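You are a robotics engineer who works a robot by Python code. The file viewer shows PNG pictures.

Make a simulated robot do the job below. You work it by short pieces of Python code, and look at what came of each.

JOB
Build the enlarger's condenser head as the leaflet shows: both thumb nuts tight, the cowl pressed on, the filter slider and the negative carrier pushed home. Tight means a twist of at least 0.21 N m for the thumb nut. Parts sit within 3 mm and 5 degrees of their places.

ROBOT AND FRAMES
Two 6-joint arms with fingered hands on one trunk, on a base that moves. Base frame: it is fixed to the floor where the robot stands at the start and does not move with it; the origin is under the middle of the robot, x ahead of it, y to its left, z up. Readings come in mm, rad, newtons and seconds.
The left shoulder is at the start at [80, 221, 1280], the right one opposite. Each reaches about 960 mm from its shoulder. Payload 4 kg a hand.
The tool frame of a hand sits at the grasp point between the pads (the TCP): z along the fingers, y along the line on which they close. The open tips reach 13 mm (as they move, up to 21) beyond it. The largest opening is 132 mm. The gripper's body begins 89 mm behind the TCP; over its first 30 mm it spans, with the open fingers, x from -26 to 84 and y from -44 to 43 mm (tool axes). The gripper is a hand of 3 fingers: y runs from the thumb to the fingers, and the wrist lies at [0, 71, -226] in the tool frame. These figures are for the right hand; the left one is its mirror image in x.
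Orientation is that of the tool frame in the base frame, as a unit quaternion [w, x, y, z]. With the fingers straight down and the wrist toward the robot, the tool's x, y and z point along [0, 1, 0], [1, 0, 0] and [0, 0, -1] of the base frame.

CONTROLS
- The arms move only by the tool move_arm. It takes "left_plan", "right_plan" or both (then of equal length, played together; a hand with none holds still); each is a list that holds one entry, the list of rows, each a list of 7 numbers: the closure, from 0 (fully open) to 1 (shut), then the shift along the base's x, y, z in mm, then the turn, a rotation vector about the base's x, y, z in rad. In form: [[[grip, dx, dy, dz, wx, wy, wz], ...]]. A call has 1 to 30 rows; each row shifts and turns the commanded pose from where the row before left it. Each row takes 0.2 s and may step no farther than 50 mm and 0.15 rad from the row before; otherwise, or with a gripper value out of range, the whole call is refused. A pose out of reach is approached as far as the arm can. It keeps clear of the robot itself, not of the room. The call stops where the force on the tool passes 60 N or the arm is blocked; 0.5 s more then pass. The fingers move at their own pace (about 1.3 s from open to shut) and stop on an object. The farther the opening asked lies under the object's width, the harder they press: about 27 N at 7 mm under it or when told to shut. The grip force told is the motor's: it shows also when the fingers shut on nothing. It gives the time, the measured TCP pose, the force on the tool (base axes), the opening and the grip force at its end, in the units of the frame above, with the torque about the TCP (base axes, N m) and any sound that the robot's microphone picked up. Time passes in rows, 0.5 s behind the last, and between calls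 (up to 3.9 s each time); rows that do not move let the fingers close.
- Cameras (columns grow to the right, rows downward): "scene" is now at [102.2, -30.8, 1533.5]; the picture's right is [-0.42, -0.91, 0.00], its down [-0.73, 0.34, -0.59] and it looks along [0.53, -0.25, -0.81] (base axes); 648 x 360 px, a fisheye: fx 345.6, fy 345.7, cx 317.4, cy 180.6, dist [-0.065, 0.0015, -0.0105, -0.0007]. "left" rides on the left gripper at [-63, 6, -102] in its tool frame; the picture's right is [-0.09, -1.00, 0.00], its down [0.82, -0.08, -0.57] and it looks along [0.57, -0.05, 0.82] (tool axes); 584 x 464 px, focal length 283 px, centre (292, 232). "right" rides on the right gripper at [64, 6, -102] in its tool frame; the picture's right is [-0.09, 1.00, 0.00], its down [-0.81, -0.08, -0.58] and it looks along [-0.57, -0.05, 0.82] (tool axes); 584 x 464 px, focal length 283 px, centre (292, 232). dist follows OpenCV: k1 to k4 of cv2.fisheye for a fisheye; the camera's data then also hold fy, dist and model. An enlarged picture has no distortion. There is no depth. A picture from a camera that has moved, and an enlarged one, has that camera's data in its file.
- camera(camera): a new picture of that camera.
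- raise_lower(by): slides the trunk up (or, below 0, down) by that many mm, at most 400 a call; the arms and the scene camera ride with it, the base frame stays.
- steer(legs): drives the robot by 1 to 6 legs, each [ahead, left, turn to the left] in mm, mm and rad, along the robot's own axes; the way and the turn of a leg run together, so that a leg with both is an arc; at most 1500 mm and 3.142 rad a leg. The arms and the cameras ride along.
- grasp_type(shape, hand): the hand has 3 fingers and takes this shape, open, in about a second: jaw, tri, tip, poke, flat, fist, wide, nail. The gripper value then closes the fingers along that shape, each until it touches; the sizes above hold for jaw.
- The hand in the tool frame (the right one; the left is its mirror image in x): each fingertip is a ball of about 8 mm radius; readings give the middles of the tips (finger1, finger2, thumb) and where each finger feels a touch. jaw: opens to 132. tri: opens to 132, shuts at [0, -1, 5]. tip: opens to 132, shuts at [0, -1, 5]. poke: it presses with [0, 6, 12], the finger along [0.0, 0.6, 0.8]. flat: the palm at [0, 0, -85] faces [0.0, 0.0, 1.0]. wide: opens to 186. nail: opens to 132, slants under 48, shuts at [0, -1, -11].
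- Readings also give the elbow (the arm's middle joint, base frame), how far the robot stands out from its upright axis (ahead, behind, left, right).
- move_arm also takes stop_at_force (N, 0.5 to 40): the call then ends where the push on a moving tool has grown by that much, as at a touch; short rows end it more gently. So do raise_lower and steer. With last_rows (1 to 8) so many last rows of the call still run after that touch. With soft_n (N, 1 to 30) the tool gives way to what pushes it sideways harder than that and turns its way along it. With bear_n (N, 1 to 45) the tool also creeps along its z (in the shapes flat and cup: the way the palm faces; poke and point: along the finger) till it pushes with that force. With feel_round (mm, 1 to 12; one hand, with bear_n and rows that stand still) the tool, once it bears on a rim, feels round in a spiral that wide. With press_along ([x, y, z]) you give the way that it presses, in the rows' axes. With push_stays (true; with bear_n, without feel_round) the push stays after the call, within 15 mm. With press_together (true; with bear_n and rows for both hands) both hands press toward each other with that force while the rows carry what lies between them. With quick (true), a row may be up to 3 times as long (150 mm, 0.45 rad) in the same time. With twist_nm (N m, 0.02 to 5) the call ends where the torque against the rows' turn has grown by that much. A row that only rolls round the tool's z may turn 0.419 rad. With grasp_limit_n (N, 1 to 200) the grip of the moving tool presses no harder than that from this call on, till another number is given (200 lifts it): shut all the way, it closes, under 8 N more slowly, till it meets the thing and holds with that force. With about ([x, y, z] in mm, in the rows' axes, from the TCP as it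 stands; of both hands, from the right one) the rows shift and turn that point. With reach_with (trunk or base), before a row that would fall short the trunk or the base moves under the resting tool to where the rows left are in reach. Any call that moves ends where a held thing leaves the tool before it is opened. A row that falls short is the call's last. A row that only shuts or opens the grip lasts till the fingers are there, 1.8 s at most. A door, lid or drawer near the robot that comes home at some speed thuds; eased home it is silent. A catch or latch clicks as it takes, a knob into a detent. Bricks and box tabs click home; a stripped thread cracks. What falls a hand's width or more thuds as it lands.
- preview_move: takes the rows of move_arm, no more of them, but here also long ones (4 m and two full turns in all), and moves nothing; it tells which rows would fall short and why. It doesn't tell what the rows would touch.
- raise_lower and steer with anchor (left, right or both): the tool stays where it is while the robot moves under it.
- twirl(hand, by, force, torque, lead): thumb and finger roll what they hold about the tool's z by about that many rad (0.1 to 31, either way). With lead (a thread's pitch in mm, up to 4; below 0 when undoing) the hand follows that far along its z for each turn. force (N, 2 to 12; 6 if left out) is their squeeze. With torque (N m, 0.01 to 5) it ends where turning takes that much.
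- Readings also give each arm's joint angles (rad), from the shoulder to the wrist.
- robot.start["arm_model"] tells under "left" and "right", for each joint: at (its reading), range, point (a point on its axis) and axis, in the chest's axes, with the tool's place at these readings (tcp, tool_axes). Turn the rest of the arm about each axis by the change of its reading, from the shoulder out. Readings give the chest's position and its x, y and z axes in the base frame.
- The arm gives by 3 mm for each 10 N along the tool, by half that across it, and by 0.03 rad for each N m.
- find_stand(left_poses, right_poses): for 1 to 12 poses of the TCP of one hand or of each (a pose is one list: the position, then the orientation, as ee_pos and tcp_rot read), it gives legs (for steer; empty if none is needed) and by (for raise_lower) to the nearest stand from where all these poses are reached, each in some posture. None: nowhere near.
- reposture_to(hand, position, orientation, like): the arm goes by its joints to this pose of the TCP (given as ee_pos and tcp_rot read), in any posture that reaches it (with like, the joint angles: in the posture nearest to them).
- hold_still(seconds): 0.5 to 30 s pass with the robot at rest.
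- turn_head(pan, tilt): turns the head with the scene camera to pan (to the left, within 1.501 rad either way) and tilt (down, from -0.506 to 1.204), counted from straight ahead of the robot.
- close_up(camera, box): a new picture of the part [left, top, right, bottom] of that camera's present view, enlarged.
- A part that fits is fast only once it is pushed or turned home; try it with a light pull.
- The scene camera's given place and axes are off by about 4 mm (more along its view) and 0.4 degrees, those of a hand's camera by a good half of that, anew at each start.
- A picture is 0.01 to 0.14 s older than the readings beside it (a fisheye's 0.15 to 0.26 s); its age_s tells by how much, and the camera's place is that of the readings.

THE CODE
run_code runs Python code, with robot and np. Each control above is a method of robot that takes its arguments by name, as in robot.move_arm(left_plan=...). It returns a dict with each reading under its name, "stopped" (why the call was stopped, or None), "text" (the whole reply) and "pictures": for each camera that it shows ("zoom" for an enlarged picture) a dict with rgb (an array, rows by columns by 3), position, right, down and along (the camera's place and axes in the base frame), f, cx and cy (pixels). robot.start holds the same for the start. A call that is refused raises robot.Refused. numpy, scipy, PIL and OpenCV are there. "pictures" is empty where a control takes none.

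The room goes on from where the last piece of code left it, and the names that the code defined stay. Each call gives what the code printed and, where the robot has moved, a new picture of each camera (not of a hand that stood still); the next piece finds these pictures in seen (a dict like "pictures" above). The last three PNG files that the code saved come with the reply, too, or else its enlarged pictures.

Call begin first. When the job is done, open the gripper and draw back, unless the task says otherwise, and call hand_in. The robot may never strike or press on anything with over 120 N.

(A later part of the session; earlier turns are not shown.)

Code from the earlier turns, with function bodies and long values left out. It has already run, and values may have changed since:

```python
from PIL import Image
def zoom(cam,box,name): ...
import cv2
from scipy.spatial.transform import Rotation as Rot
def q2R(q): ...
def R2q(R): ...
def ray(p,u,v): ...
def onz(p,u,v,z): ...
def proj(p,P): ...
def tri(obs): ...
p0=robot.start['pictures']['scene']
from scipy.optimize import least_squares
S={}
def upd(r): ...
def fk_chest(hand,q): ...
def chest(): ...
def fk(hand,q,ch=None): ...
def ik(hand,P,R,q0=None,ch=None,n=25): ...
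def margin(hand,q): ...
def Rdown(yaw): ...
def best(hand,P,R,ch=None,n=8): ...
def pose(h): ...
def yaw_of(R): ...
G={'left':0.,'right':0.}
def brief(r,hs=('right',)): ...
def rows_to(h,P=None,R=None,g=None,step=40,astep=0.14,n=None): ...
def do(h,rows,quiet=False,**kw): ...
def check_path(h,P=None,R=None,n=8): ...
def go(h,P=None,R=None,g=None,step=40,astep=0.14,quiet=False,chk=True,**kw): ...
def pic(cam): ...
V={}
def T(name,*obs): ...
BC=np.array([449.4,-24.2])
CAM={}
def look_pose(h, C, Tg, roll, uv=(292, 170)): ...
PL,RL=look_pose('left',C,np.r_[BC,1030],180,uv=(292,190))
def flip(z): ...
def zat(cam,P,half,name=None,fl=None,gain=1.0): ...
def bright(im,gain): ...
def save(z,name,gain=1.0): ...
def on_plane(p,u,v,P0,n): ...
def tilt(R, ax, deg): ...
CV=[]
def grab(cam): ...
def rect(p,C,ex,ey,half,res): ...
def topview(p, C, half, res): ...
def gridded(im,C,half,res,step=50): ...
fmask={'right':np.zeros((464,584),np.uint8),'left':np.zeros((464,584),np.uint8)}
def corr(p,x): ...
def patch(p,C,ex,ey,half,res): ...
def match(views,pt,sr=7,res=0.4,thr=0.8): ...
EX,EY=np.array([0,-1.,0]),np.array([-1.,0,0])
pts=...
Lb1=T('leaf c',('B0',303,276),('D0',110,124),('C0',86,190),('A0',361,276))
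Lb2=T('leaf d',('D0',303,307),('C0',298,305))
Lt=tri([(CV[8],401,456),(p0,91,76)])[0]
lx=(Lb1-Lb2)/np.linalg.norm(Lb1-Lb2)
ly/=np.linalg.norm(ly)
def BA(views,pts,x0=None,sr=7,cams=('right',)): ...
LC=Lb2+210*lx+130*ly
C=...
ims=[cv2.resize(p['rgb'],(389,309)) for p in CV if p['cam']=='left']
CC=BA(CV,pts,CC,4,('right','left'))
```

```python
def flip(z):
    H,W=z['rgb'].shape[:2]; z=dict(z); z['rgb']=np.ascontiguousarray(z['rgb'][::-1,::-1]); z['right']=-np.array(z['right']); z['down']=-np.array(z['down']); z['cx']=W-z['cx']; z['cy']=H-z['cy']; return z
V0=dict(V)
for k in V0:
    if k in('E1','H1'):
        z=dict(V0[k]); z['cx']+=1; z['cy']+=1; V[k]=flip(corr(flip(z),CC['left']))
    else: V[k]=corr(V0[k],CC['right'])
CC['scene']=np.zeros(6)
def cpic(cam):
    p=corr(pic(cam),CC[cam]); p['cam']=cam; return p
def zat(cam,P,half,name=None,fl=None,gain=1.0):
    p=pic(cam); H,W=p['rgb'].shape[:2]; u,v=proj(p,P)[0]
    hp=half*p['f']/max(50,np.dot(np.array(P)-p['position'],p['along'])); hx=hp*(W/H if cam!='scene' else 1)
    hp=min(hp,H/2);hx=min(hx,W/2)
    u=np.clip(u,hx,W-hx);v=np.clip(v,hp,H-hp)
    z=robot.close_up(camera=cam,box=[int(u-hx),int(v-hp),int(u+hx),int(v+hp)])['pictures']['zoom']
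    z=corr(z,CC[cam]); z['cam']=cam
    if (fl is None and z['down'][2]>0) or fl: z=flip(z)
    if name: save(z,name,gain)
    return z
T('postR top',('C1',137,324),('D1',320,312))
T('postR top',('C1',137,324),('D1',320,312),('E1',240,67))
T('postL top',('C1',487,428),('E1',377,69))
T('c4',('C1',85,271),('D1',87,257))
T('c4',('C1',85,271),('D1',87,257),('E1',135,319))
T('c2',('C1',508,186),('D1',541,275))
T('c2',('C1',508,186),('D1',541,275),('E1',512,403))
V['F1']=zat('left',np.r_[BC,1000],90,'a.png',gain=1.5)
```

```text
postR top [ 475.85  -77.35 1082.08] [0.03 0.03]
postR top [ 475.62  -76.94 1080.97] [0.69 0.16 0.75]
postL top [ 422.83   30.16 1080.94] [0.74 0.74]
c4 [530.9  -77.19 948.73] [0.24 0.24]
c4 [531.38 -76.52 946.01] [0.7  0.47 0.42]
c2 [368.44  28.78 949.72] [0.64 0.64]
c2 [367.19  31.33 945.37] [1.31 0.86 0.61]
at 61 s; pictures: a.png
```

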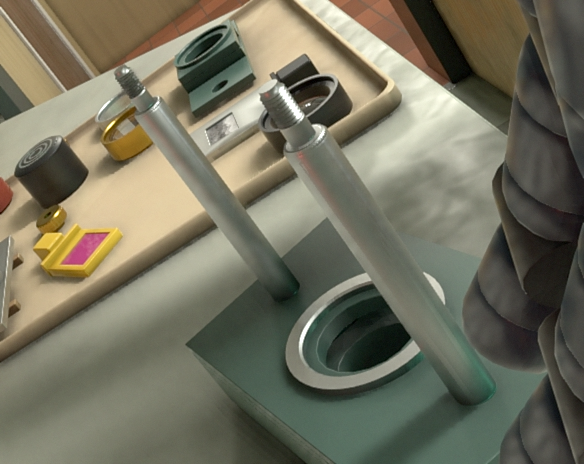

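```python
from scipy.ndimage import map_coordinates
r=go('left',PL,RL,quiet=True)
def circ(c,r,n=120):
    t=np.linspace(0,2*np.pi,n,endpoint=False); return np.array(c,float)+r*np.stack([np.cos(t),np.sin(t),0*t],1)
def draw(p,curves,gain=1.3,closed=True,dots=True):
    im=bright(p['rgb'],gain).copy(); cols=[(255,0,0),(0,255,0),(0,160,255),(255,255,0),(255,0,255),(0,255,255)]
    for k,c in enumerate(curves):
        uv=proj(p,c)-0.5
        if dots:
            for u,v in uv:
                if np.isfinite(u) and abs(u)<5000 and abs(v)<5000: cv2.circle(im,(int(round(u*16)),int(round(v*16))),14,cols[k%6],-1,cv2.LINE_AA,4)
        else: cv2.polylines(im,[np.round(uv*16).astype(np.int32)],closed,cols[k%6],1,cv2.LINE_AA,4)
    return im
def sheet(ims,name,cols=2):
    ims=[cv2.resize(i,(584,464)) if i.shape[:2]!=(464,584) else i for i in ims]
    while len(ims)%cols: ims.append(ims[0]*0)
    Image.fromarray(np.vstack([np.hstack(ims[i:i+cols]) for i in range(0,len(ims),cols)])).save(name)
def edges(p,X,Tn,srmm,mingrad=2.0):
    # X pts, Tn tangents -> (idx, uv found, normal, weight)
    uv=proj(p,X); t=proj(p,X+0.1*Tn)-uv; t/=np.linalg.norm(t,axis=1)[:,None]; n=np.stack([t[:,1],-t[:,0]],1)
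    sc=p['f']/np.maximum(30,(X-p['position'])@p['along']); sr=max(2.5,srmm*np.median(sc)); s=np.arange(-sr-1,sr+1.01,0.5)
    im=cv2.GaussianBlur(p['rgb'].astype(np.float32),(0,0),0.8); im=np.sqrt(im+4)*16; H,W=im.shape[:2]
    prof=0
    for o in (-1.5,0,1.5):
        q=uv[:,None,:]+s[None,:,None]*n[:,None,:]+o*t[:,None,:]-0.5
        prof=prof+np.stack([map_coordinates(im[...,c],[q[...,1],q[...,0]],order=1,mode='nearest') for c in range(3)],-1)/3
    g=np.linalg.norm(prof[:,2:]-prof[:,:-2],axis=-1)/np.sqrt(3); ss=s[1:-1]
    k=(g*np.exp(-0.5*(ss/sr)**2)).argmax(1); ok=(k>0)&(k<len(ss)-1); k=np.clip(k,1,len(ss)-2); i=np.arange(len(X))
    a,b,c=g[i,k-1],g[i,k],g[i,k+1]; d=np.clip(0.5*(a-c)/(a-2*b+c-1e-9),-1,1)
    ok&=(b>mingrad)&(uv[:,0]>3)&(uv[:,1]>3)&(uv[:,0]<W-3)&(uv[:,1]<H-3)
    if p.get('cam') in fmask and abs(p['f']-283)<2: ok&=fmask[p['cam']][np.clip(uv[:,1].astype(int),0,H-1),np.clip(uv[:,0].astype(int),0,W-1)]==0
    return i[ok],(uv+(ss[k]+d*0.5)[:,None]*n)[ok],n[ok],sc[ok]
def fit(views,model,x0,free=None,srs=(2.5,1.5,0.8,0.6),verbose=True):
    # model(x,p)->(X,T)
    x=np.array(x0,float); free=list(range(len(x))) if free is None else free
    for sr in srs:
        E=[edges(p,*model(x,p),sr) for p in views]
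        def res(y):
            xx=x.copy();xx[free]=y
            return np.concatenate([((proj(p,model(xx,p)[0][i])-uv)*n).sum(1)/sc if len(i) else np.zeros(0) for p,(i,uv,n,sc) in zip(views,E)])
        s=least_squares(res,x[free],loss='cauchy',f_scale=sr*0.3); x[free]=s.x
    e=res(s.x)
    if verbose: print(x,'n',len(e),'med',round(float(np.median(np.abs(e))),2),'inl',round(float((np.abs(e)<0.35).mean()),2))
    return x
def mcirc(c,r,n=90,a0=0,a1=2*np.pi):
    t=np.linspace(a0,a1,n,endpoint=False); return np.array(c,float)+r*np.stack([np.cos(t),np.sin(t),0*t],1),np.stack([-np.sin(t),np.cos(t),0*t],1)
def mline(A,B,n=25):
    A=np.array(A,float);B=np.array(B,float);t=np.linspace(0.06,0.94,n)[:,None]; return A+t*(B-A),np.tile((B-A)/np.linalg.norm(B-A),(n,1))
def mcat(L): return np.vstack([l[0] for l in L]),np.vstack([l[1] for l in L])
def msil(p,c,r,z0,z1,n=15):
    d=np.array(p['position'][:2])-c[:2]; L=np.linalg.norm(d); a=np.arctan2(d[1],d[0]); b=np.arccos(min(1,r/L))
    return mcat([mline(np.r_[c[:2]+r*np.array([np.cos(a+s*b),np.sin(a+s*b)]),z0],np.r_[c[:2]+r*np.array([np.cos(a+s*b),np.sin(a+s*b)]),z1],n) for s in(1,-1)])
def uv2(a): a=np.radians(a); return np.array([np.cos(a),np.sin(a),0.])
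def mrect(c,a,L,W,n=20):
    u=uv2(a)*L/2;v=uv2(a+90)*W/2;c=np.array(c,float);K=[c+u+v,c-u+v,c-u-v,c+u-v]
    return mcat([mline(K[i],K[(i+1)%4],n) for i in range(4)])
def mbase(x,p):
    cx,cy,z,a,L,W,ro,hz,sep,rp,zt,rt=x; c=np.array([cx,cy,z]); u=uv2(a)
    Ls=[mrect(c,a,L,W,30),mcirc(c+[0,0,hz],ro)]
    for s in (1,-1):
        pc=c+s*sep/2*u; Ls+=[msil(p,pc,rp,z+10,z+110),mcirc([pc[0],pc[1],zt],rt,16)]
    return mcat(Ls)
V['E2']=zat('left',np.r_[BC,1010],90)
vs=[V[k] for k in('C1','D1','E1','F1','E2')]
xb=fit(vs,mbase,[449.5,-23,945.5,116.6,170,100,30,3,120,6,1081,3.2],srs=(3,2,1.5,1,.7))
sheet([draw(p,[mbase(xb,p)[0]]) for p in vs[:2]+vs[3:]],'a.png')
```

```text
[ 449.34  -23.36  946.28  116.32  169.95   99.75   28.79    1.2   120.3     6.92 1081.61    3.32] n 1110 med 0.32 inl 0.54
at 63 s; pictures: scene, left, a.png
```

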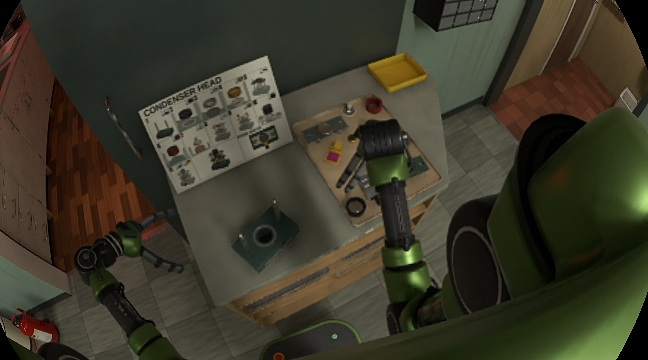

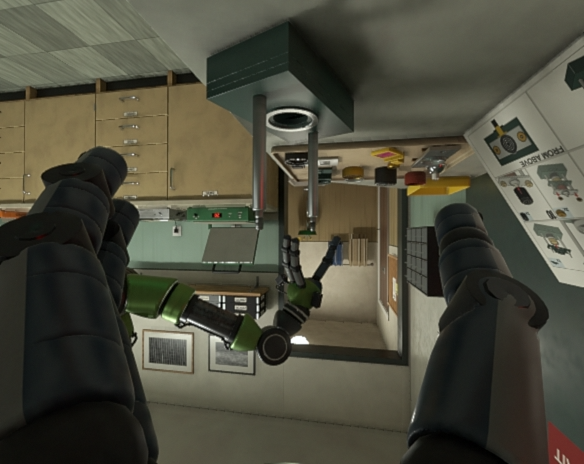

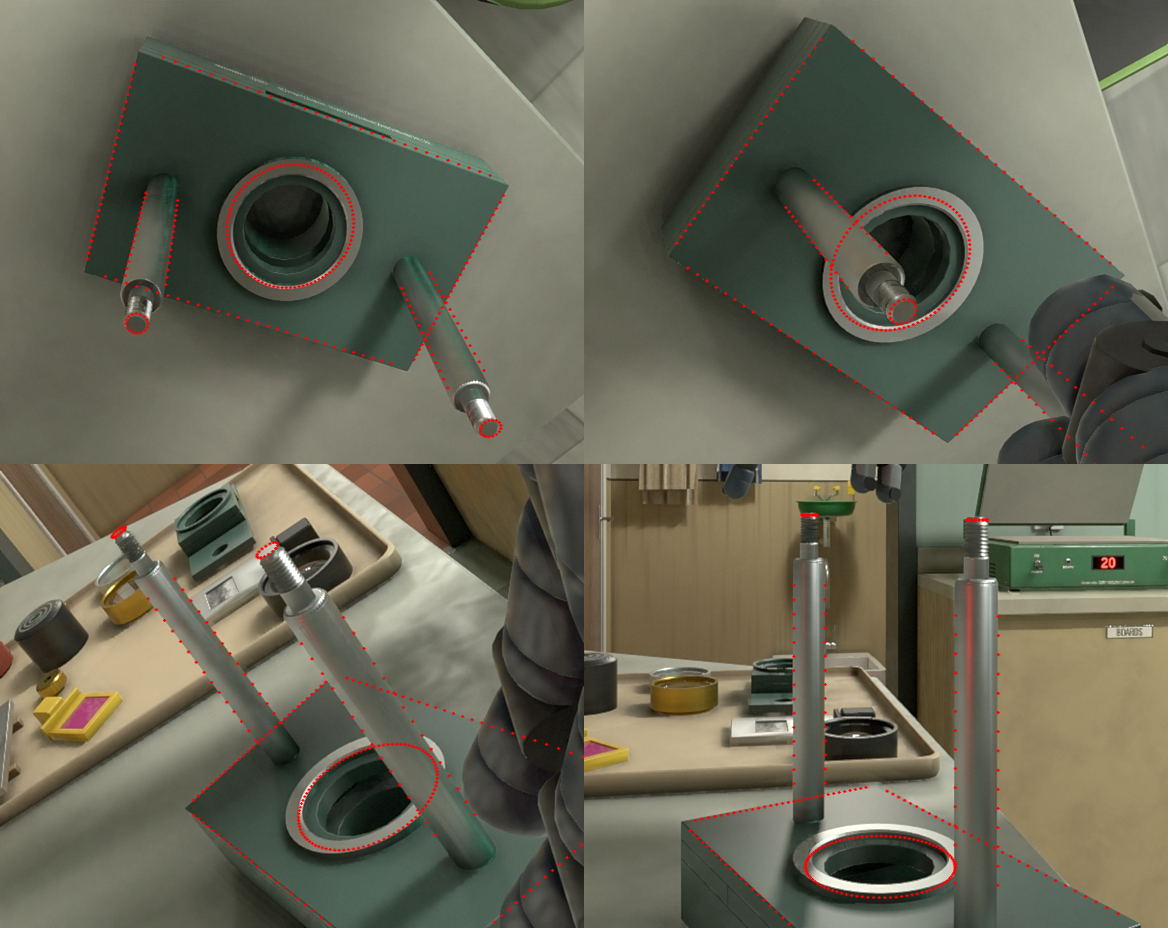

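```python
BC=xb[:2].copy(); BA_=xb[3]
K=np.array([440,-293,920.])
r=go('right',[450,-290,1000],Rdown(125)); upd(robot.hold_still(seconds=0.5))
V['K1']=zat('right',K,50,'a.png',fl=False,gain=1.6)
r=go('right',[400,-380,1000],Rdown(130),quiet=True); upd(robot.hold_still(seconds=0.5))
V['K2']=zat('right',K,50,'b.png',fl=False,gain=1.6)
V['K3']=zat('left',K,50,'c.png',gain=1.6)
```

```text
t=64.3 stopped=None
 right P=[ 450.5 -289.2 1000.5] yaw=124.9 zax=[0.002, -0.008, -1.0] F=[-0.6, 0.0, 0.4] T=[-0.02, -0.03, 0.0] gap=130.7 gf=0.1 q=[0.028, -0.141, 0.0, 1.888, -0.569, -1.325, -2.187]
  | right joints allow a turn about the tool's z of: [1.047, -0.524]
at 67 s; pictures: scene, right, a.png, b.png, c.png
```

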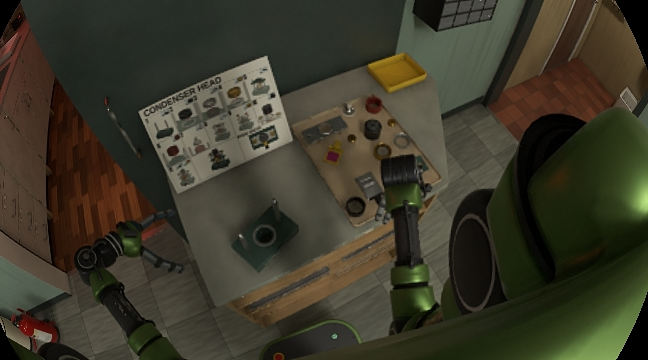

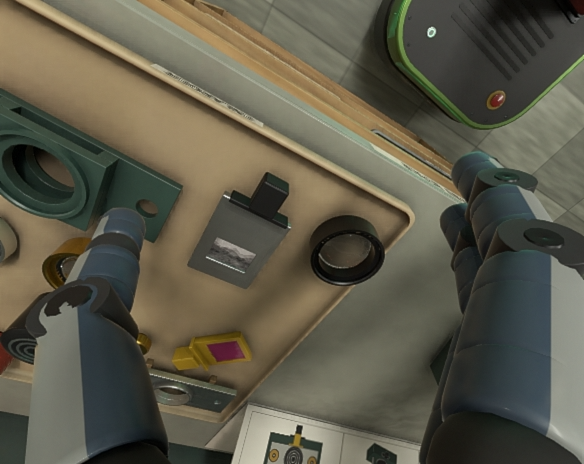

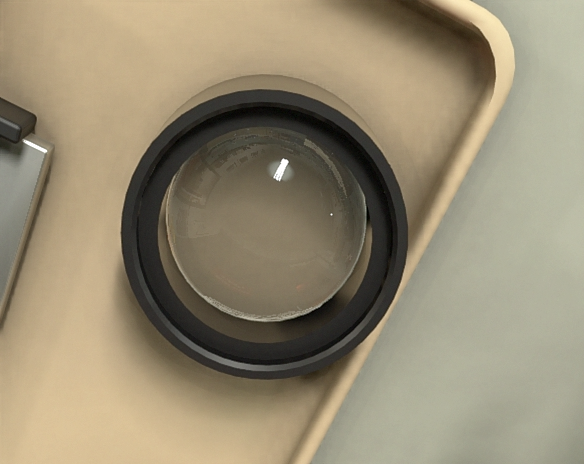

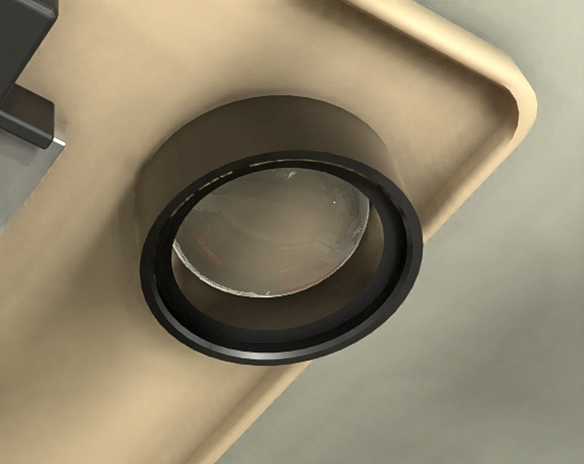

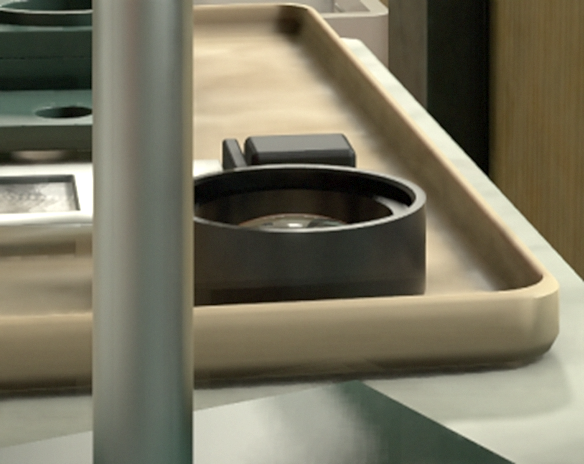

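```python
def mtop(x,p): return mcirc(x[:3],x[3])
c0=T('ctr',('K1',265,234),('K2',281,258))
xk=fit([V['K1'],V['K2']],mtop,np.r_[c0,29],srs=(2,1.2,.7,.5))
print('bottom edge of body',[ (z,proj(V['K2'],circ([xk[0],xk[1],z],xk[3]))[:,1].min()) for z in (905,908,910,912,914)])
T('tray corner',('K1',505,45),('K2',527,100),('K3',548,288))
for z in (914,916,918,920): print(z,onz(V['K1'],505,100,z),onz(V['K1'],300,463,z),onz(V['K2'],500,170,z),onz(V['K2'],200,463,z),onz(V['K3'],300,307,z))
sheet([draw(V[k],[mtop(xk,None)[0],circ([xk[0],xk[1],911],xk[3])]) for k in('K1','K2','K3')],'a.png',3)
```

```text
ctr [ 439.68 -299.58  930.69] [0.08 0.08]
[ 439.   -301.38  935.05   28.02] n 145 med 0.03 inl 0.9
bottom edge of body [(905, np.float64(68.32900567858071)), (908, np.float64(75.69364569997606)), (910, np.float64(80.69510830976469)), (912, np.float64(85.77186575552757)), (914, np.float64(90.92563122926676))]
tray corner [ 388.96 -274.84  915.44] [0.39 0.33 0.33]
914 [ 396.93 -268.18  914.  ] [ 491.05 -261.42  914.  ] [ 404.45 -265.54  914.  ] [ 514.03 -259.55  914.  ] [ 442.   -270.87  914.  ]
916 [ 396.9  -268.73  916.  ] [ 490.02 -262.04  916.  ] [ 403.83 -267.17  916.  ] [ 512.22 -261.25  916.  ] [ 442.44 -264.12  916.  ]
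918 [ 396.88 -269.28  918.  ] [ 488.99 -262.66  918.  ] [ 403.21 -268.81  918.  ] [ 510.42 -262.95  918.  ] [ 442.89 -257.38  918.  ]
920 [ 396.85 -269.83  920.  ] [ 487.96 -263.29  920.  ] [ 402.59 -270.44  920.  ] [ 508.61 -264.65  920.  ] [ 443.33 -250.63  920.  ]
at 67 s; pictures: a.png
```

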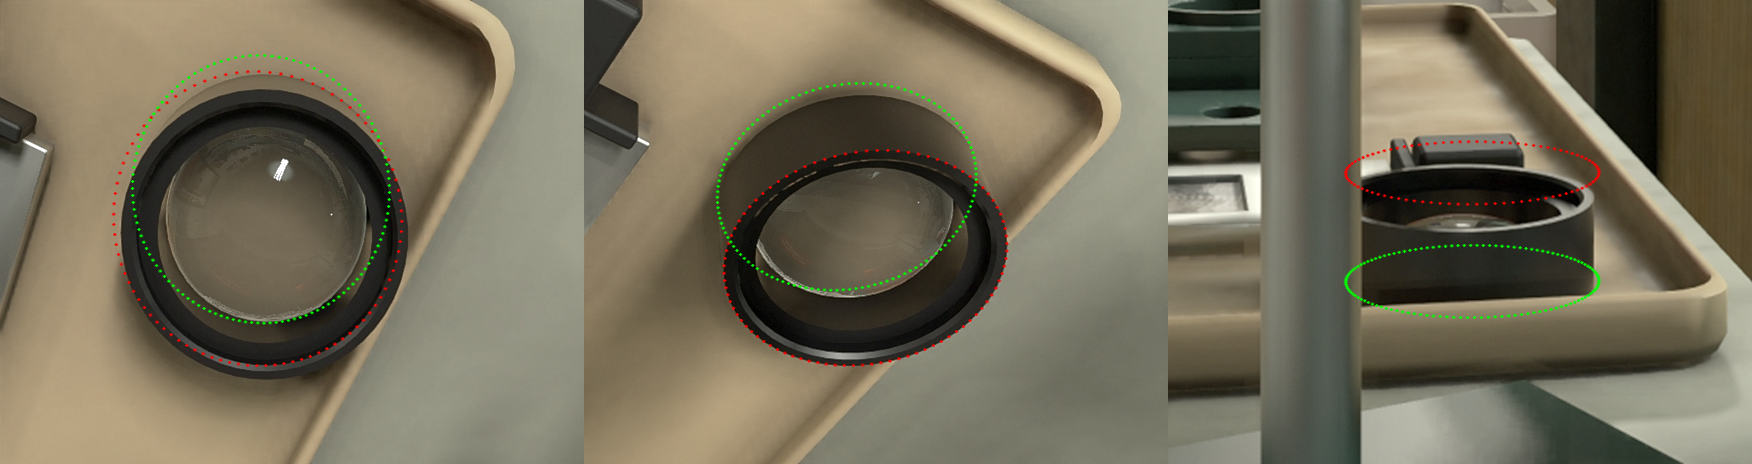

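```python
def seed(clicks,x0,free=(0,1,2,3)):
    x0=np.array(x0,float); free=list(free)
    def res(y):
        x=x0.copy();x[free]=y
        return np.array([np.linalg.norm(onz(V[k],u,v,x[2])[:2]-x[:2])-x[3] for k,L in clicks.items() for u,v in L])
    s=least_squares(res,x0[free]); x=x0.copy();x[free]=s.x; print('seed',x,np.abs(s.fun).max()); return x
x=seed({'K1':[(121,235),(408,235),(265,89),(265,379)],'K2':[(140,268),(423,250),(290,150),(265,365)]},[440,-299,930,29])
xk=fit([V['K1'],V['K2']],mtop,x,srs=(.7,.5))
print('bottom edge of body',[ (z,round(proj(V['K2'],circ([xk[0],xk[1],z],xk[3]))[:,1].min(),1)) for z in (905,908,910,912,914)])
sheet([draw(V[k],[mtop(xk,None)[0],circ([xk[0],xk[1],910],xk[3])]) for k in('K1','K2','K3')],'a.png',3)
```

```text
seed [ 442.02 -298.05  930.     28.96] 0.36027765339766304
[ 442.38 -298.1   930.01   29.06] n 173 med 0.09 inl 0.79
bottom edge of body [(905, np.float64(83.2)), (908, np.float64(90.7)), (910, np.float64(95.8)), (912, np.float64(100.9)), (914, np.float64(106.1))]
at 67 s; pictures: a.png
```

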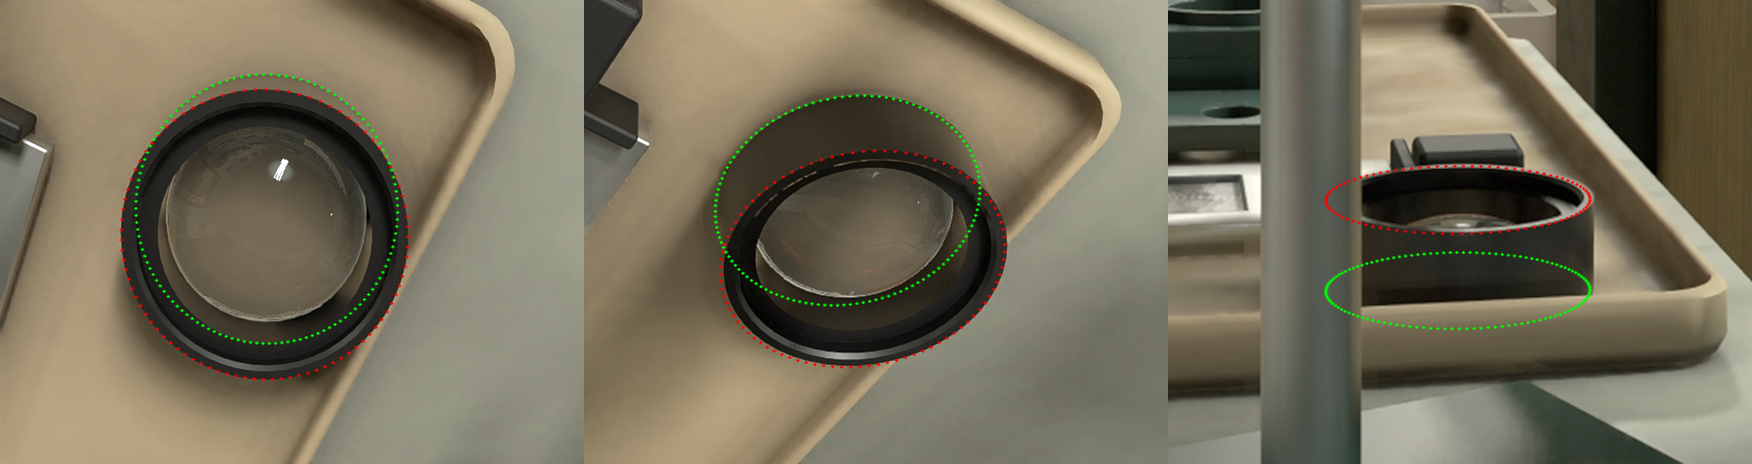

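```python
def fine(h,P,R=None,tol=0.5,atol=0.25,n=3,**kw):
    for i in range(n):
        P0,R0=pose(h); Rr=R0 if R is None else R
        e=np.linalg.norm(np.array(P)-P0); a=np.degrees(np.linalg.norm(Rot.from_matrix(Rr@R0.T).as_rotvec()))
        if e<tol and a<atol: break
        rows=rows_to(h,P,R)
        r=do(h,rows+[[rows[-1][0],0,0,0,0,0,0]],quiet=True,**kw)
        if r.get('stopped'): break
    P0,R0=pose(h); print(' at',P0,'yaw %.1f'%yaw_of(R0),'zax',np.round(R0[:,2],3).tolist(),'F',S[h+'_ft_force'],'gap',S[h+'_finger_gap'])
def grip(h,g,n=1,**kw):
    r=do(h,[[g,0,0,0,0,0,0]]*n,quiet=True,**kw)
    print(' grip',g,'gap',S[h+'_finger_gap'],'gf',S[h+'_grasp_force'],'tips',S[h+'_fingertips'],'F',S[h+'_ft_force'],'P',S[h+'_ee_pos'],[l for l in r['text'].split('\n') if 'touch' in l or 'sound' in l or 'heard' in l], r.get('stopped'))
    return r
Rk=Rdown(138)
r=go('right',[442.2,-298.1,975],Rk,g=0.42)
fine('right',[442.2,-298.1,950],Rk)
z1=zat('right',[442,-298,935],55,fl=False); z2=zat('left',[442,-298,940],65)
sheet([bright(z1['rgb'],1.4),bright(z2['rgb'],1.4)],'a.png')
```

```text
t=67.7 stopped=None
 right P=[ 440.4 -299.1  972.9] yaw=137.9 zax=[-0.004, -0.006, -1.0] F=[-0.1, 1.0, 0.6] T=[-0.01, 0.02, 0.0] gap=79.6 gf=0.6 q=[0.093, -0.195, 0.0, 1.866, -0.449, -1.119, -2.417]
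  | right joints allow a turn about the tool's z of: [1.396, -0.349]
 at [ 440.6 -297.9  949.7] yaw 137.6 zax [0.005, -0.002, -1.0] F [0.1, 0.2, 0.2] gap 76.1
at 70 s; pictures: scene, right, a.png
```

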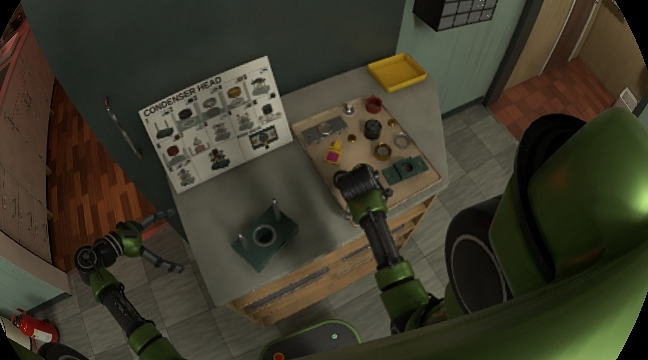

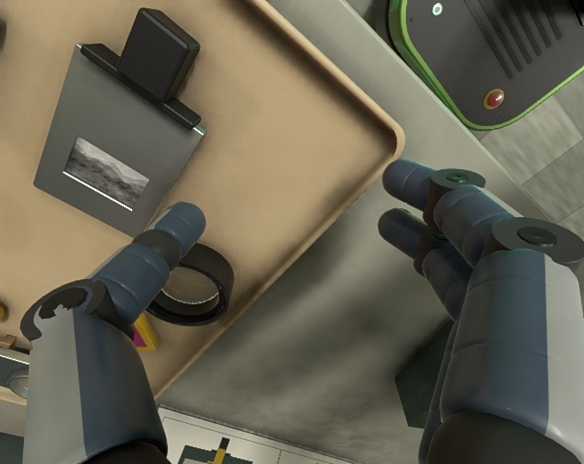

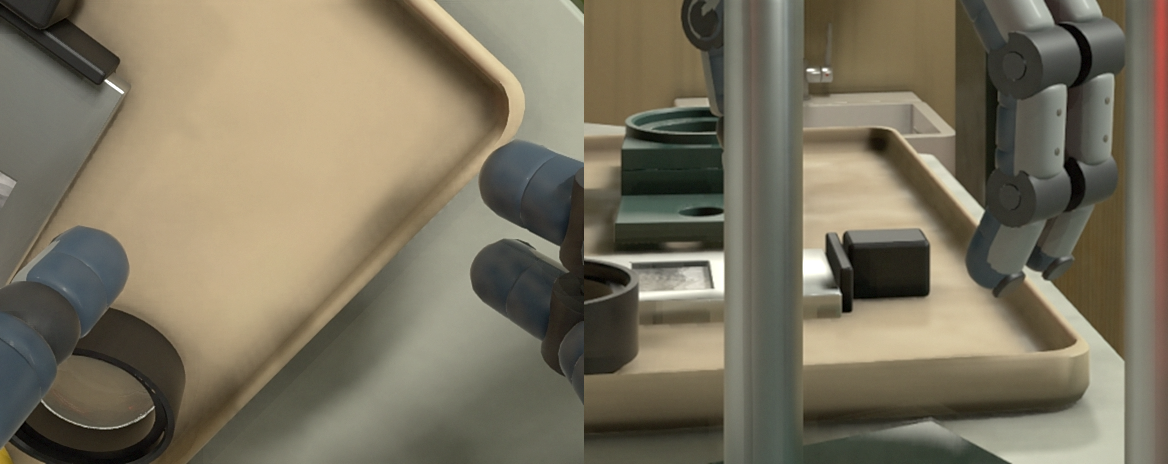

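```python
LOG=[]
def upd(r):
    for k,v in r.items():
        if k not in('pictures','text'): S[k]=v
    LOG.append(r.get('text',''))
    return r
print(r['text'])
pa=cpic('right'); print('cell approx',onz(pa,182,288,930))
r=upd(robot.hold_still(seconds=1.0)); print(r['text'])
r=go('right',[450,-330,1060],Rdown(125),step=25)
upd(robot.hold_still(seconds=0.5)); pb=cpic('right')
C=[600,-420,915]
Image.fromarray(gridded(topview(pb,C,220,0.5),C,220,0.5)).save('a.png')
```

```text
time_s: 67.7
left_ee_pos: [469.2, 194.5, 1077.1]
left_tcp_rot: [-0.32, -0.572, 0.683, -0.323]
left_ft_force: [-0.1, 0.6, 0.6]
left_ft_torque: [0.03, 0.01, -0.02]
left_finger_gap: 132.1
left_grasp_force: 0.0
left_shape: jaw
left_fingertips: [[-11.8, 74.1, 5.4], [11.4, 73.9, 5.5], [0.1, -74.3, 4.2]]
left_joint angles: [0.463, -0.026, 0.0, 1.709, -2.011, 1.412, -0.302]
left_elbow: [103.9, 233.5, 1204.4]
right_ee_pos: [440.4, -299.1, 972.9]
right_tcp_rot: [-0.003, -0.406, 0.914, -0.002]
right_ft_force: [-0.1, 1.0, 0.6]
right_ft_torque: [-0.01, 0.02, 0.0]
right_finger_gap: 79.6
right_grasp_force: 0.6
right_shape: jaw
right_fingertips: [[11.8, 48.2, 5.2], [-11.7, 48.2, 4.1], [-0.3, -48.0, 4.1]]
right_joint angles: [0.093, -0.195, 0.0, 1.866, -0.449, -1.119, -2.417]
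right_elbow: [43.2, -216.5, 1205.6]
right joints allow a turn about the tool's z of: [1.396, -0.349]
trunk travel left (down, up): [-833.0, 7.0]
robot x, y, heading: [-0.9, 0.7, -0.007]
stands out: [555.0, 290.0, 453.0, 366.0]
chest position: [2.0, 0.8, 1580.5]
chest axes: [[1.0, -0.0001, -0.0016], [0.0001, 1.0, -0.0002], [0.0016, 0.0002, 1.0]]
head pan, tilt: [-0.401, 1.051]
cell approx [ 529.13 -305.59  930.  ]
time_s: 70.6
left_ee_pos: [469.0, 194.5, 1077.1]
left_tcp_rot: [-0.32, -0.572, 0.683, -0.323]
left_ft_force: [-0.2, -0.1, -0.2]
left_mean force: [-0.13, 0.02, 0.15]
left_ft_torque: [-0.03, 0.06, 0.03]
left_finger_gap: 132.1
left_grasp_force: 0.0
left_shape: jaw
left_fingertips: [[-11.8, 74.1, 5.4], [11.4, 73.9, 5.5], [0.1, -74.3, 4.2]]
left_joint angles: [0.463, -0.026, 0.0, 1.709, -2.011, 1.412, -0.302]
left_elbow: [103.9, 233.5, 1204.4]
right_ee_pos: [440.6, -297.8, 949.8]
right_tcp_rot: [0.002, -0.404, 0.915, -0.002]
right_ft_force: [0.0, 0.7, -0.1]
right_mean force: [0.08, -0.21, -0.08]
right_ft_torque: [-0.01, 0.0, -0.01]
right_finger_gap: 76.1
right_grasp_force: 0.1
right_shape: jaw
right_fingertips: [[12.2, 46.0, 5.0], [-12.3, 46.3, 5.5], [0.0, -46.8, 3.8]]
right_joint angles: [0.096, -0.197, 0.0, 1.794, -0.459, -1.047, -2.381]
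right_elbow: [43.7, -215.6, 1205.9]
trunk travel left (down, up): [-833.0, 7.0]
robot x, y, heading: [-0.9, 0.7, -0.007]
stands out: [555.0, 290.0, 453.0, 366.0]
chest position: [1.7, 0.8, 1580.5]
chest axes: [[1.0, 0.0, -0.0015], [0.0, 1.0, -0.0002], [0.0015, 0.0002, 1.0]]
head pan, tilt: [-0.401, 1.051]
t=72.1 stopped=None
 right P=[ 450.1 -330.7 1059.3] yaw=125.5 zax=[-0.002, 0.006, -1.0] F=[0.0, 0.9, -0.6] T=[-0.04, -0.01, -0.02] gap=76.1 gf=0.1 q=[0.164, -0.106, 0.0, 2.033, -0.475, -1.414, -2.4]
  | right joints allow a turn about the tool's z of: [0.873, -0.524]
at 73 s; pictures: scene, right, a.png
```

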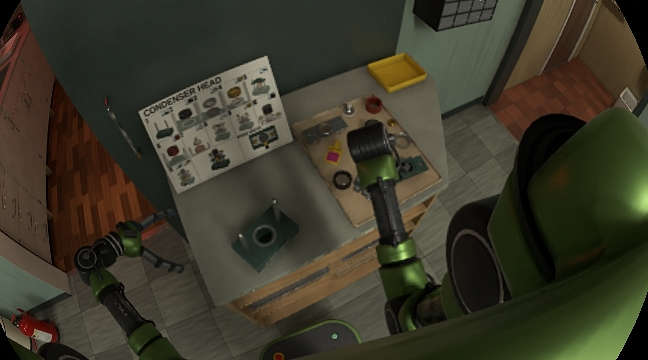

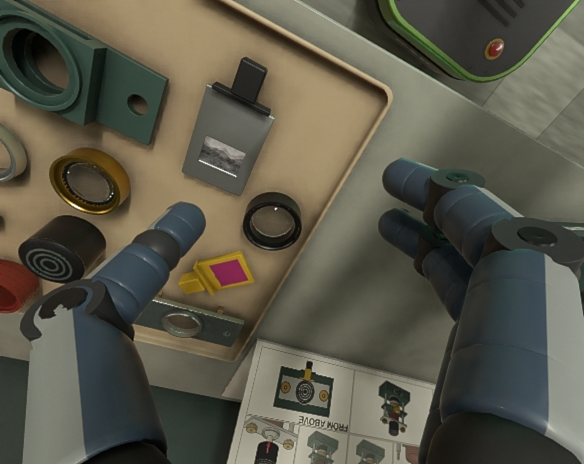

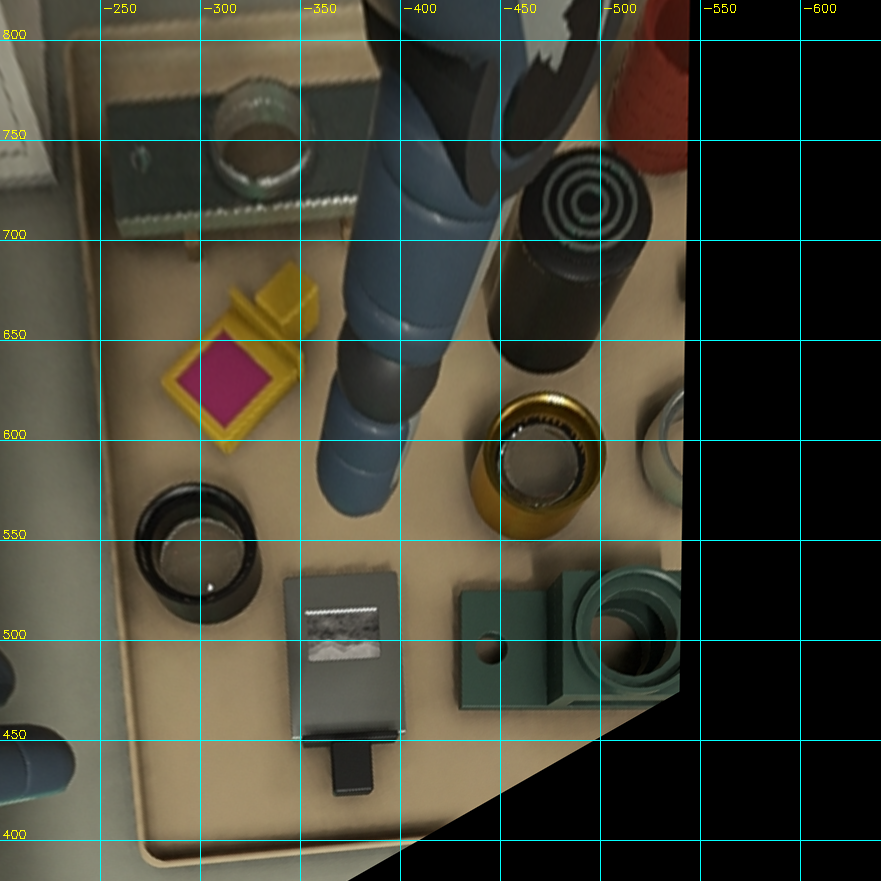

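```python
def seedfit(views,c,r,zfree=True,rfree=False,srs=(2,1.2,.7,.5),search=5):
    # coarse grid search on edge energy, then refine
    best_=None; c=np.array(c,float)
    gs=[]
    for p in views:
        im=np.sqrt(cv2.GaussianBlur(p['rgb'].astype(np.float32),(0,0),1.2)+4)
        gx=cv2.Sobel(im,cv2.CV_32F,1,0);gy=cv2.Sobel(im,cv2.CV_32F,0,1); gs.append(np.minimum(np.sqrt((gx**2+gy**2).sum(-1)),6))
    X0=circ([0,0,0],r,60)
    for dx in np.arange(-search,search+.1,.5):
        for dy in np.arange(-search,search+.1,.5):
            s=0
            for p,g in zip(views,gs):
                uv=proj(p,X0+c+[dx,dy,0])-0.5; s+=map_coordinates(g,[uv[:,1],uv[:,0]],order=1).sum()
            if best_ is None or s>best_[0]: best_=(s,dx,dy)
    x=np.r_[c+[best_[1],best_[2],0],r]
    return fit(views,mtop,x,free=[0,1]+([2] if zfree else [])+([3] if rfree else []),srs=(.8,.5))
r=go('right',[537,-301,1000],Rdown(130),step=25,quiet=True)
for d in ([0,0,0],[1,0,0],[1,0,0],[1,0,0],[-1,0,0],[-1,0,0],[-1,0,0],[0,1,0],[0,1,0],[0,-1,0],[0,-1,0],[0,0,1],[0,0,-1]):
    r=do('right',[[0.42]+d+[0,0,0],[0.42,0,0,0,0,0,0]],quiet=True); print(d,S['right_ee_pos'],S['right_tcp_rot'],S['right_joint angles'])
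z1=zat('right',[537,-301,930],55,fl=False)
xk=seedfit([z1],[537,-301,930],29,zfree=False)
Image.fromarray(draw(z1,[mtop(xk,None)[0]])).save('a.png')
```

```text
[0, 0, 0] [537.5, -301.6, 1000.6] [0.001, -0.344, 0.939, -0.002] [0.061, 0.077, 0.0, 1.656, -0.515, -1.248, -2.288]
[1, 0, 0] [538.3, -299.6, 1000.3] [0.001, -0.344, 0.939, -0.002] [0.061, 0.08, 0.0, 1.655, -0.513, -1.248, -2.29]
[1, 0, 0] [540.2, -299.4, 1000.3] [0.001, -0.344, 0.939, -0.002] [0.061, 0.082, 0.0, 1.651, -0.513, -1.246, -2.288]
[1, 0, 0] [540.4, -300.9, 999.7] [0.001, -0.344, 0.939, -0.002] [0.061, 0.084, 0.0, 1.648, -0.513, -1.246, -2.288]
[-1, 0, 0] [539.6, -301.0, 1000.9] [0.001, -0.344, 0.939, -0.002] [0.063, 0.08, 0.0, 1.653, -0.513, -1.246, -2.29]
[-1, 0, 0] [537.5, -299.9, 1001.8] [0.001, -0.344, 0.939, -0.002] [0.063, 0.077, 0.0, 1.658, -0.513, -1.248, -2.29]
[-1, 0, 0] [537.4, -299.9, 1001.8] [0.001, -0.344, 0.939, -0.002] [0.063, 0.077, 0.0, 1.658, -0.513, -1.248, -2.292]
[0, 1, 0] [536.5, -299.1, 1000.8] [0.001, -0.344, 0.939, -0.002] [0.059, 0.075, 0.0, 1.658, -0.515, -1.248, -2.288]
[0, 1, 0] [537.0, -299.6, 1000.8] [0.001, -0.344, 0.939, -0.002] [0.058, 0.075, 0.0, 1.66, -0.515, -1.25, -2.286]
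[0, -1, 0] [537.1, -299.2, 1001.0] [0.001, -0.344, 0.939, -0.002] [0.058, 0.075, 0.0, 1.66, -0.515, -1.251, -2.286]
[0, -1, 0] [538.0, -299.7, 1000.8] [0.001, -0.344, 0.939, -0.002] [0.063, 0.075, 0.0, 1.658, -0.513, -1.248, -2.29]
[0, 0, 1] [538.0, -300.3, 1001.2] [0.001, -0.344, 0.939, -0.002] [0.061, 0.075, 0.0, 1.662, -0.513, -1.251, -2.292]
[0, 0, -1] [538.0, -300.6, 1000.7] [0.001, -0.344, 0.939, -0.002] [0.061, 0.075, 0.0, 1.662, -0.513, -1.25, -2.292]
[ 537.8  -301.02  930.     29.  ] n 90 med 0.08 inl 1.0
at 82 s; pictures: scene, right, a.png
```

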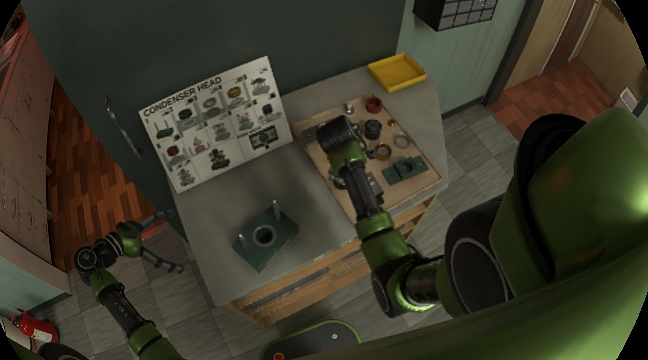

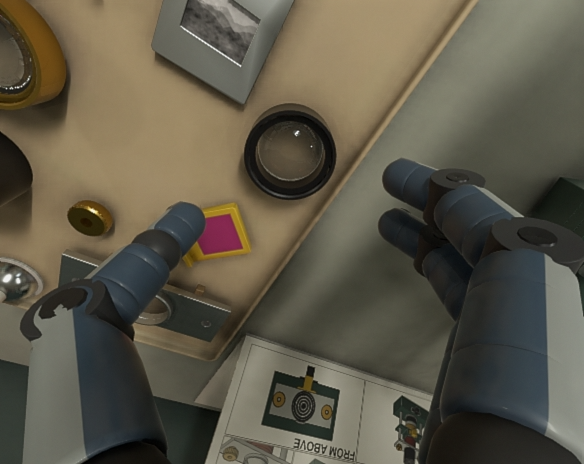

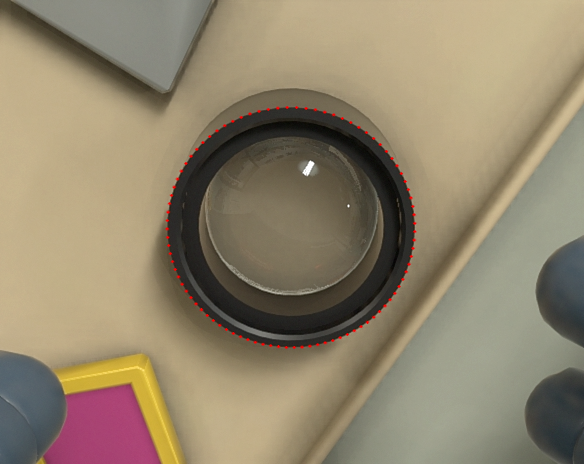

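```python
D=[]
for d in ([0,0,0],[1,0,0],[1,0,0],[-1,0,0],[-1,0,0],[0,1,0],[0,1,0],[0,-1,0],[0,-1,0],[0,0,1],[0,0,-1],[0,0,0]):
    r=do('right',[[0.42]+d+[0,0,0],[0.42,0,0,0,0,0,0]],quiet=True); p=r['pictures']['right']; P,R=pose('right')
    D.append(R.T@(p['position']-P)); print(d,P,p['position'],p['along'].tolist(),D[-1],list(r['pictures']))
print(np.mean(D,0),np.std(D,0))
```

```text
Traceback (most recent call last):
  File "code35", line 4, in <module>
    r=do('right',[[0.42]+d+[0,0,0],[0.42,0,0,0,0,0,0]],quiet=True); p=r['pictures']['right']; P,R=pose('right')
                                                                      ~~~~~~~~~~~~~^^^^^^^^^
KeyError: 'right'
at 82 s; pictures: scene
```

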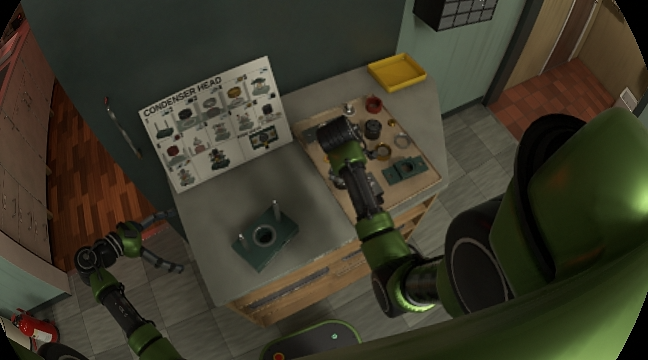

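```python
D=[]
for d in ([1,0,0],[1,0,0],[-1,0,0],[-1,0,0],[0,1,0],[0,1,0],[0,-1,0],[0,-1,0],[0,0,1],[0,0,-1],[0,0,0]):
    r=do('right',[[0.42]+d+[0,0,0],[0.42,0,0,0,0,0,0]],quiet=True); rr=robot.camera(camera='right'); p=rr['pictures']['right']; P,R=pose('right')
    z=zat('right',[537.8,-301,930],55,fl=False); xx=fit([z],mtop,xk,free=[0,1],srs=(1.5,.8,.5),verbose=False)
    D.append(R.T@(p['position']-P)); print(d,P,p['position'],p['along'].tolist(),D[-1],xx[:2])
print(np.mean(D,0),np.std(D,0)); print(list(rr.keys()))
```

```text
[1, 0, 0] [ 537.7 -301.5 1000.7] [ 485.6 -338.1 1102.5] [0.4733, 0.3266, -0.8182] [  63.36    5.27 -101.86] [ 539.02 -302.09]
[1, 0, 0] [ 539.3 -300.  1000.5] [ 485.2 -338.5 1103.1] [0.4737, 0.3277, -0.8175] [  66.12    5.1  -102.66] [ 537.38 -301.98]
[-1, 0, 0] [ 538.5 -299.9 1000.1] [ 484.2 -338.1 1103.5] [0.4747, 0.3256, -0.8177] [  66.07    5.46 -103.46] [ 537.39 -302.33]
[-1, 0, 0] [ 536.2 -300.3  999.2] [ 483.9 -338.4 1103. ] [0.4737, 0.3276, -0.8175] [  64.48    4.24 -103.85] [ 538.26 -301.95]
[0, 1, 0] [ 537.1 -299.2 1000.6] [ 483.4 -335.5 1103.6] [0.4731, 0.3275, -0.8178] [  64.39    6.52 -103.06] [ 538.01 -299.63]
[0, 1, 0] [ 536.1 -298.3 1000.6] [ 484.3 -335.5 1102.1] [0.4731, 0.3269, -0.8181] [  63.52    4.62 -101.55] [ 537.73 -301.53]
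[0, -1, 0] [ 535.9 -298.5 1000.6] [ 484.  -335.7 1102.2] [0.473, 0.3269, -0.8181] [  63.6     4.68 -101.65] [ 537.87 -301.26]
[0, -1, 0] [ 537.7 -300.2 1001.9] [ 485.2 -337.2 1102.4] [0.4751, 0.3271, -0.817] [  63.93    5.22 -100.56] [ 539.33 -301.2 ]
[0, 0, 1] [ 537.8 -300.2 1002. ] [ 485.3 -337.2 1102.4] [0.4752, 0.327, -0.8169] [  63.93    5.22 -100.46] [ 539.29 -301.05]
[0, 0, -1] [ 537.8 -300.1 1002. ] [ 485.3 -337.2 1102.4] [0.4752, 0.327, -0.8169] [  63.99    5.15 -100.46] [ 539.28 -301.06]
[0, 0, 0] [ 537.7 -300.1 1001.9] [ 485.3 -337.2 1102.4] [0.4751, 0.327, -0.8169] [  63.92    5.08 -100.56] [ 539.33 -301.06]
[  64.3     5.14 -101.83] [0.9  0.55 1.21]
['stopped', 'text', 'taken', 'pictures']
at 88 s; pictures: scene, 186_zoom.png, 190_zoom.png, 194_zoom.png
```

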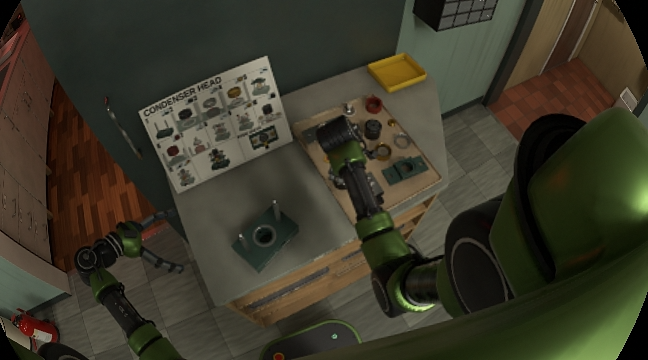

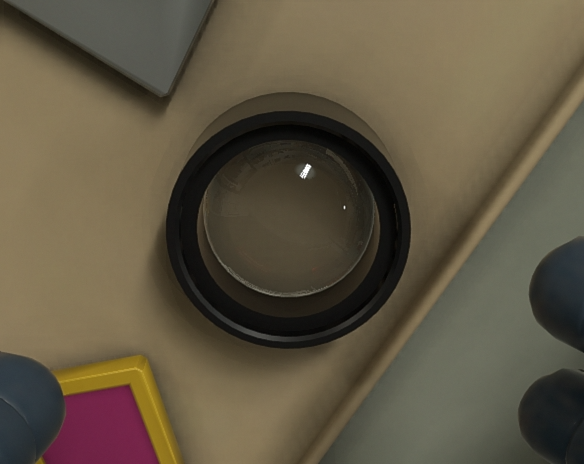

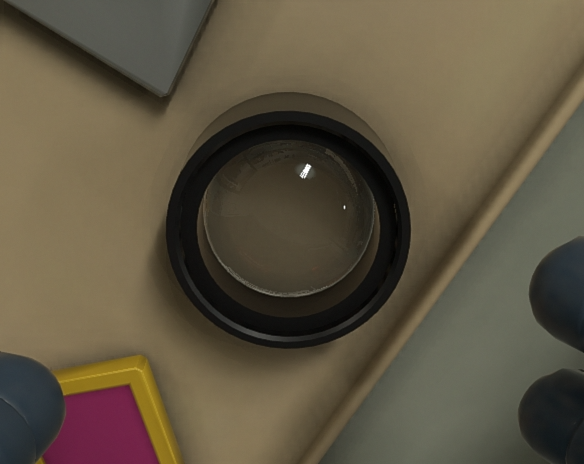

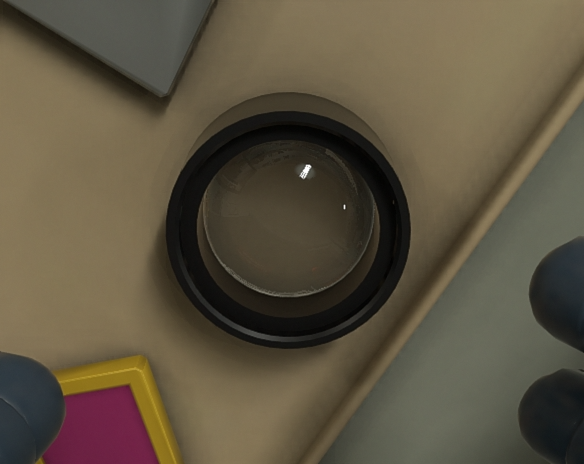

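```python
CAM['right']=(np.array([64.2,5.6,-101.9]),CAM['right'][1]); CAM['left']=(np.array([-63.1,6.0,-102.2]),CAM['left'][1])
def camc(h):
    t,Rtc=CAM[h]; U,_,Vt=np.linalg.svd(Rtc); Rtc=U@Vt
    return t+Rtc@CC[h][:3], Rtc@Rot.from_rotvec(CC[h][3:]).as_matrix()
def toolof(p,h='right'):
    t,Rtc=camc(h); R=np.stack([p['right'],p['down'],p['along']],1)@Rtc.T
    return np.array(p['position'])-R@t,R
def step(h,d,w=(0,0,0),n=None,g=None,pad=1,per=10,**kw):
    d=np.array(d,float);w=np.array(w,float); n=n or int(max(1,np.ceil(np.linalg.norm(d)/per),np.ceil(np.linalg.norm(w)/0.1))); g=G[h] if g is None else g
    return do(h,[[g]+(d/n).tolist()+(w/n).tolist()]*n+[[g,0,0,0,0,0,0]]*pad,**kw)
Rk=Rdown(145)
r=go('right',[538.3,-301.3,955],Rk,step=15,quiet=True)
z=zat('right',[538,-301,930],55,fl=False); xk=seedfit([z],[538,-301,930],29,zfree=False); Pt,Rt=toolof(z); print(Pt)
assert np.linalg.norm(xk[:2]-Pt[:2])<4
r=step('right',np.r_[xk[:2],930]-Pt,per=5,stop_at_force=4)
z=zat('right',[538,-301,930],55,fl=False); xk=seedfit([z],[538,-301,930],29,zfree=False); Pt,Rt=toolof(z); print(Pt,Rt.T@(xk[:3]-Pt))
z2=zat('left',[538,-301,935],65)
sheet([draw(z,[mtop(xk,None)[0]]),bright(z2['rgb'],1.4)],'a.png')
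```

```text
[ 538.93 -300.35  930.     29.  ] n 90 med 0.15 inl 1.0
[ 538.42 -300.9   952.8 ]
t=91.1 stopped=None
 right P=[ 538. -302.  931.] yaw=144.8 zax=[-0.003, 0.005, -1.0] F=[-0.4, -0.6, -0.1] T=[0.01, 0.01, -0.01] gap=76.1 gf=0.0 q=[0.101, 0.061, 0.0, 1.475, -0.398, -0.946, -2.491]
  | right joints allow a turn about the tool's z of: [2.094, -0.349]
[ 537.19 -301.75  930.     29.  ] n 90 med 0.19 inl 1.0
[ 536.99 -301.74  930.9 ] [-0.11 -0.18  0.9 ]
at 91 s; pictures: scene, right, a.png
```

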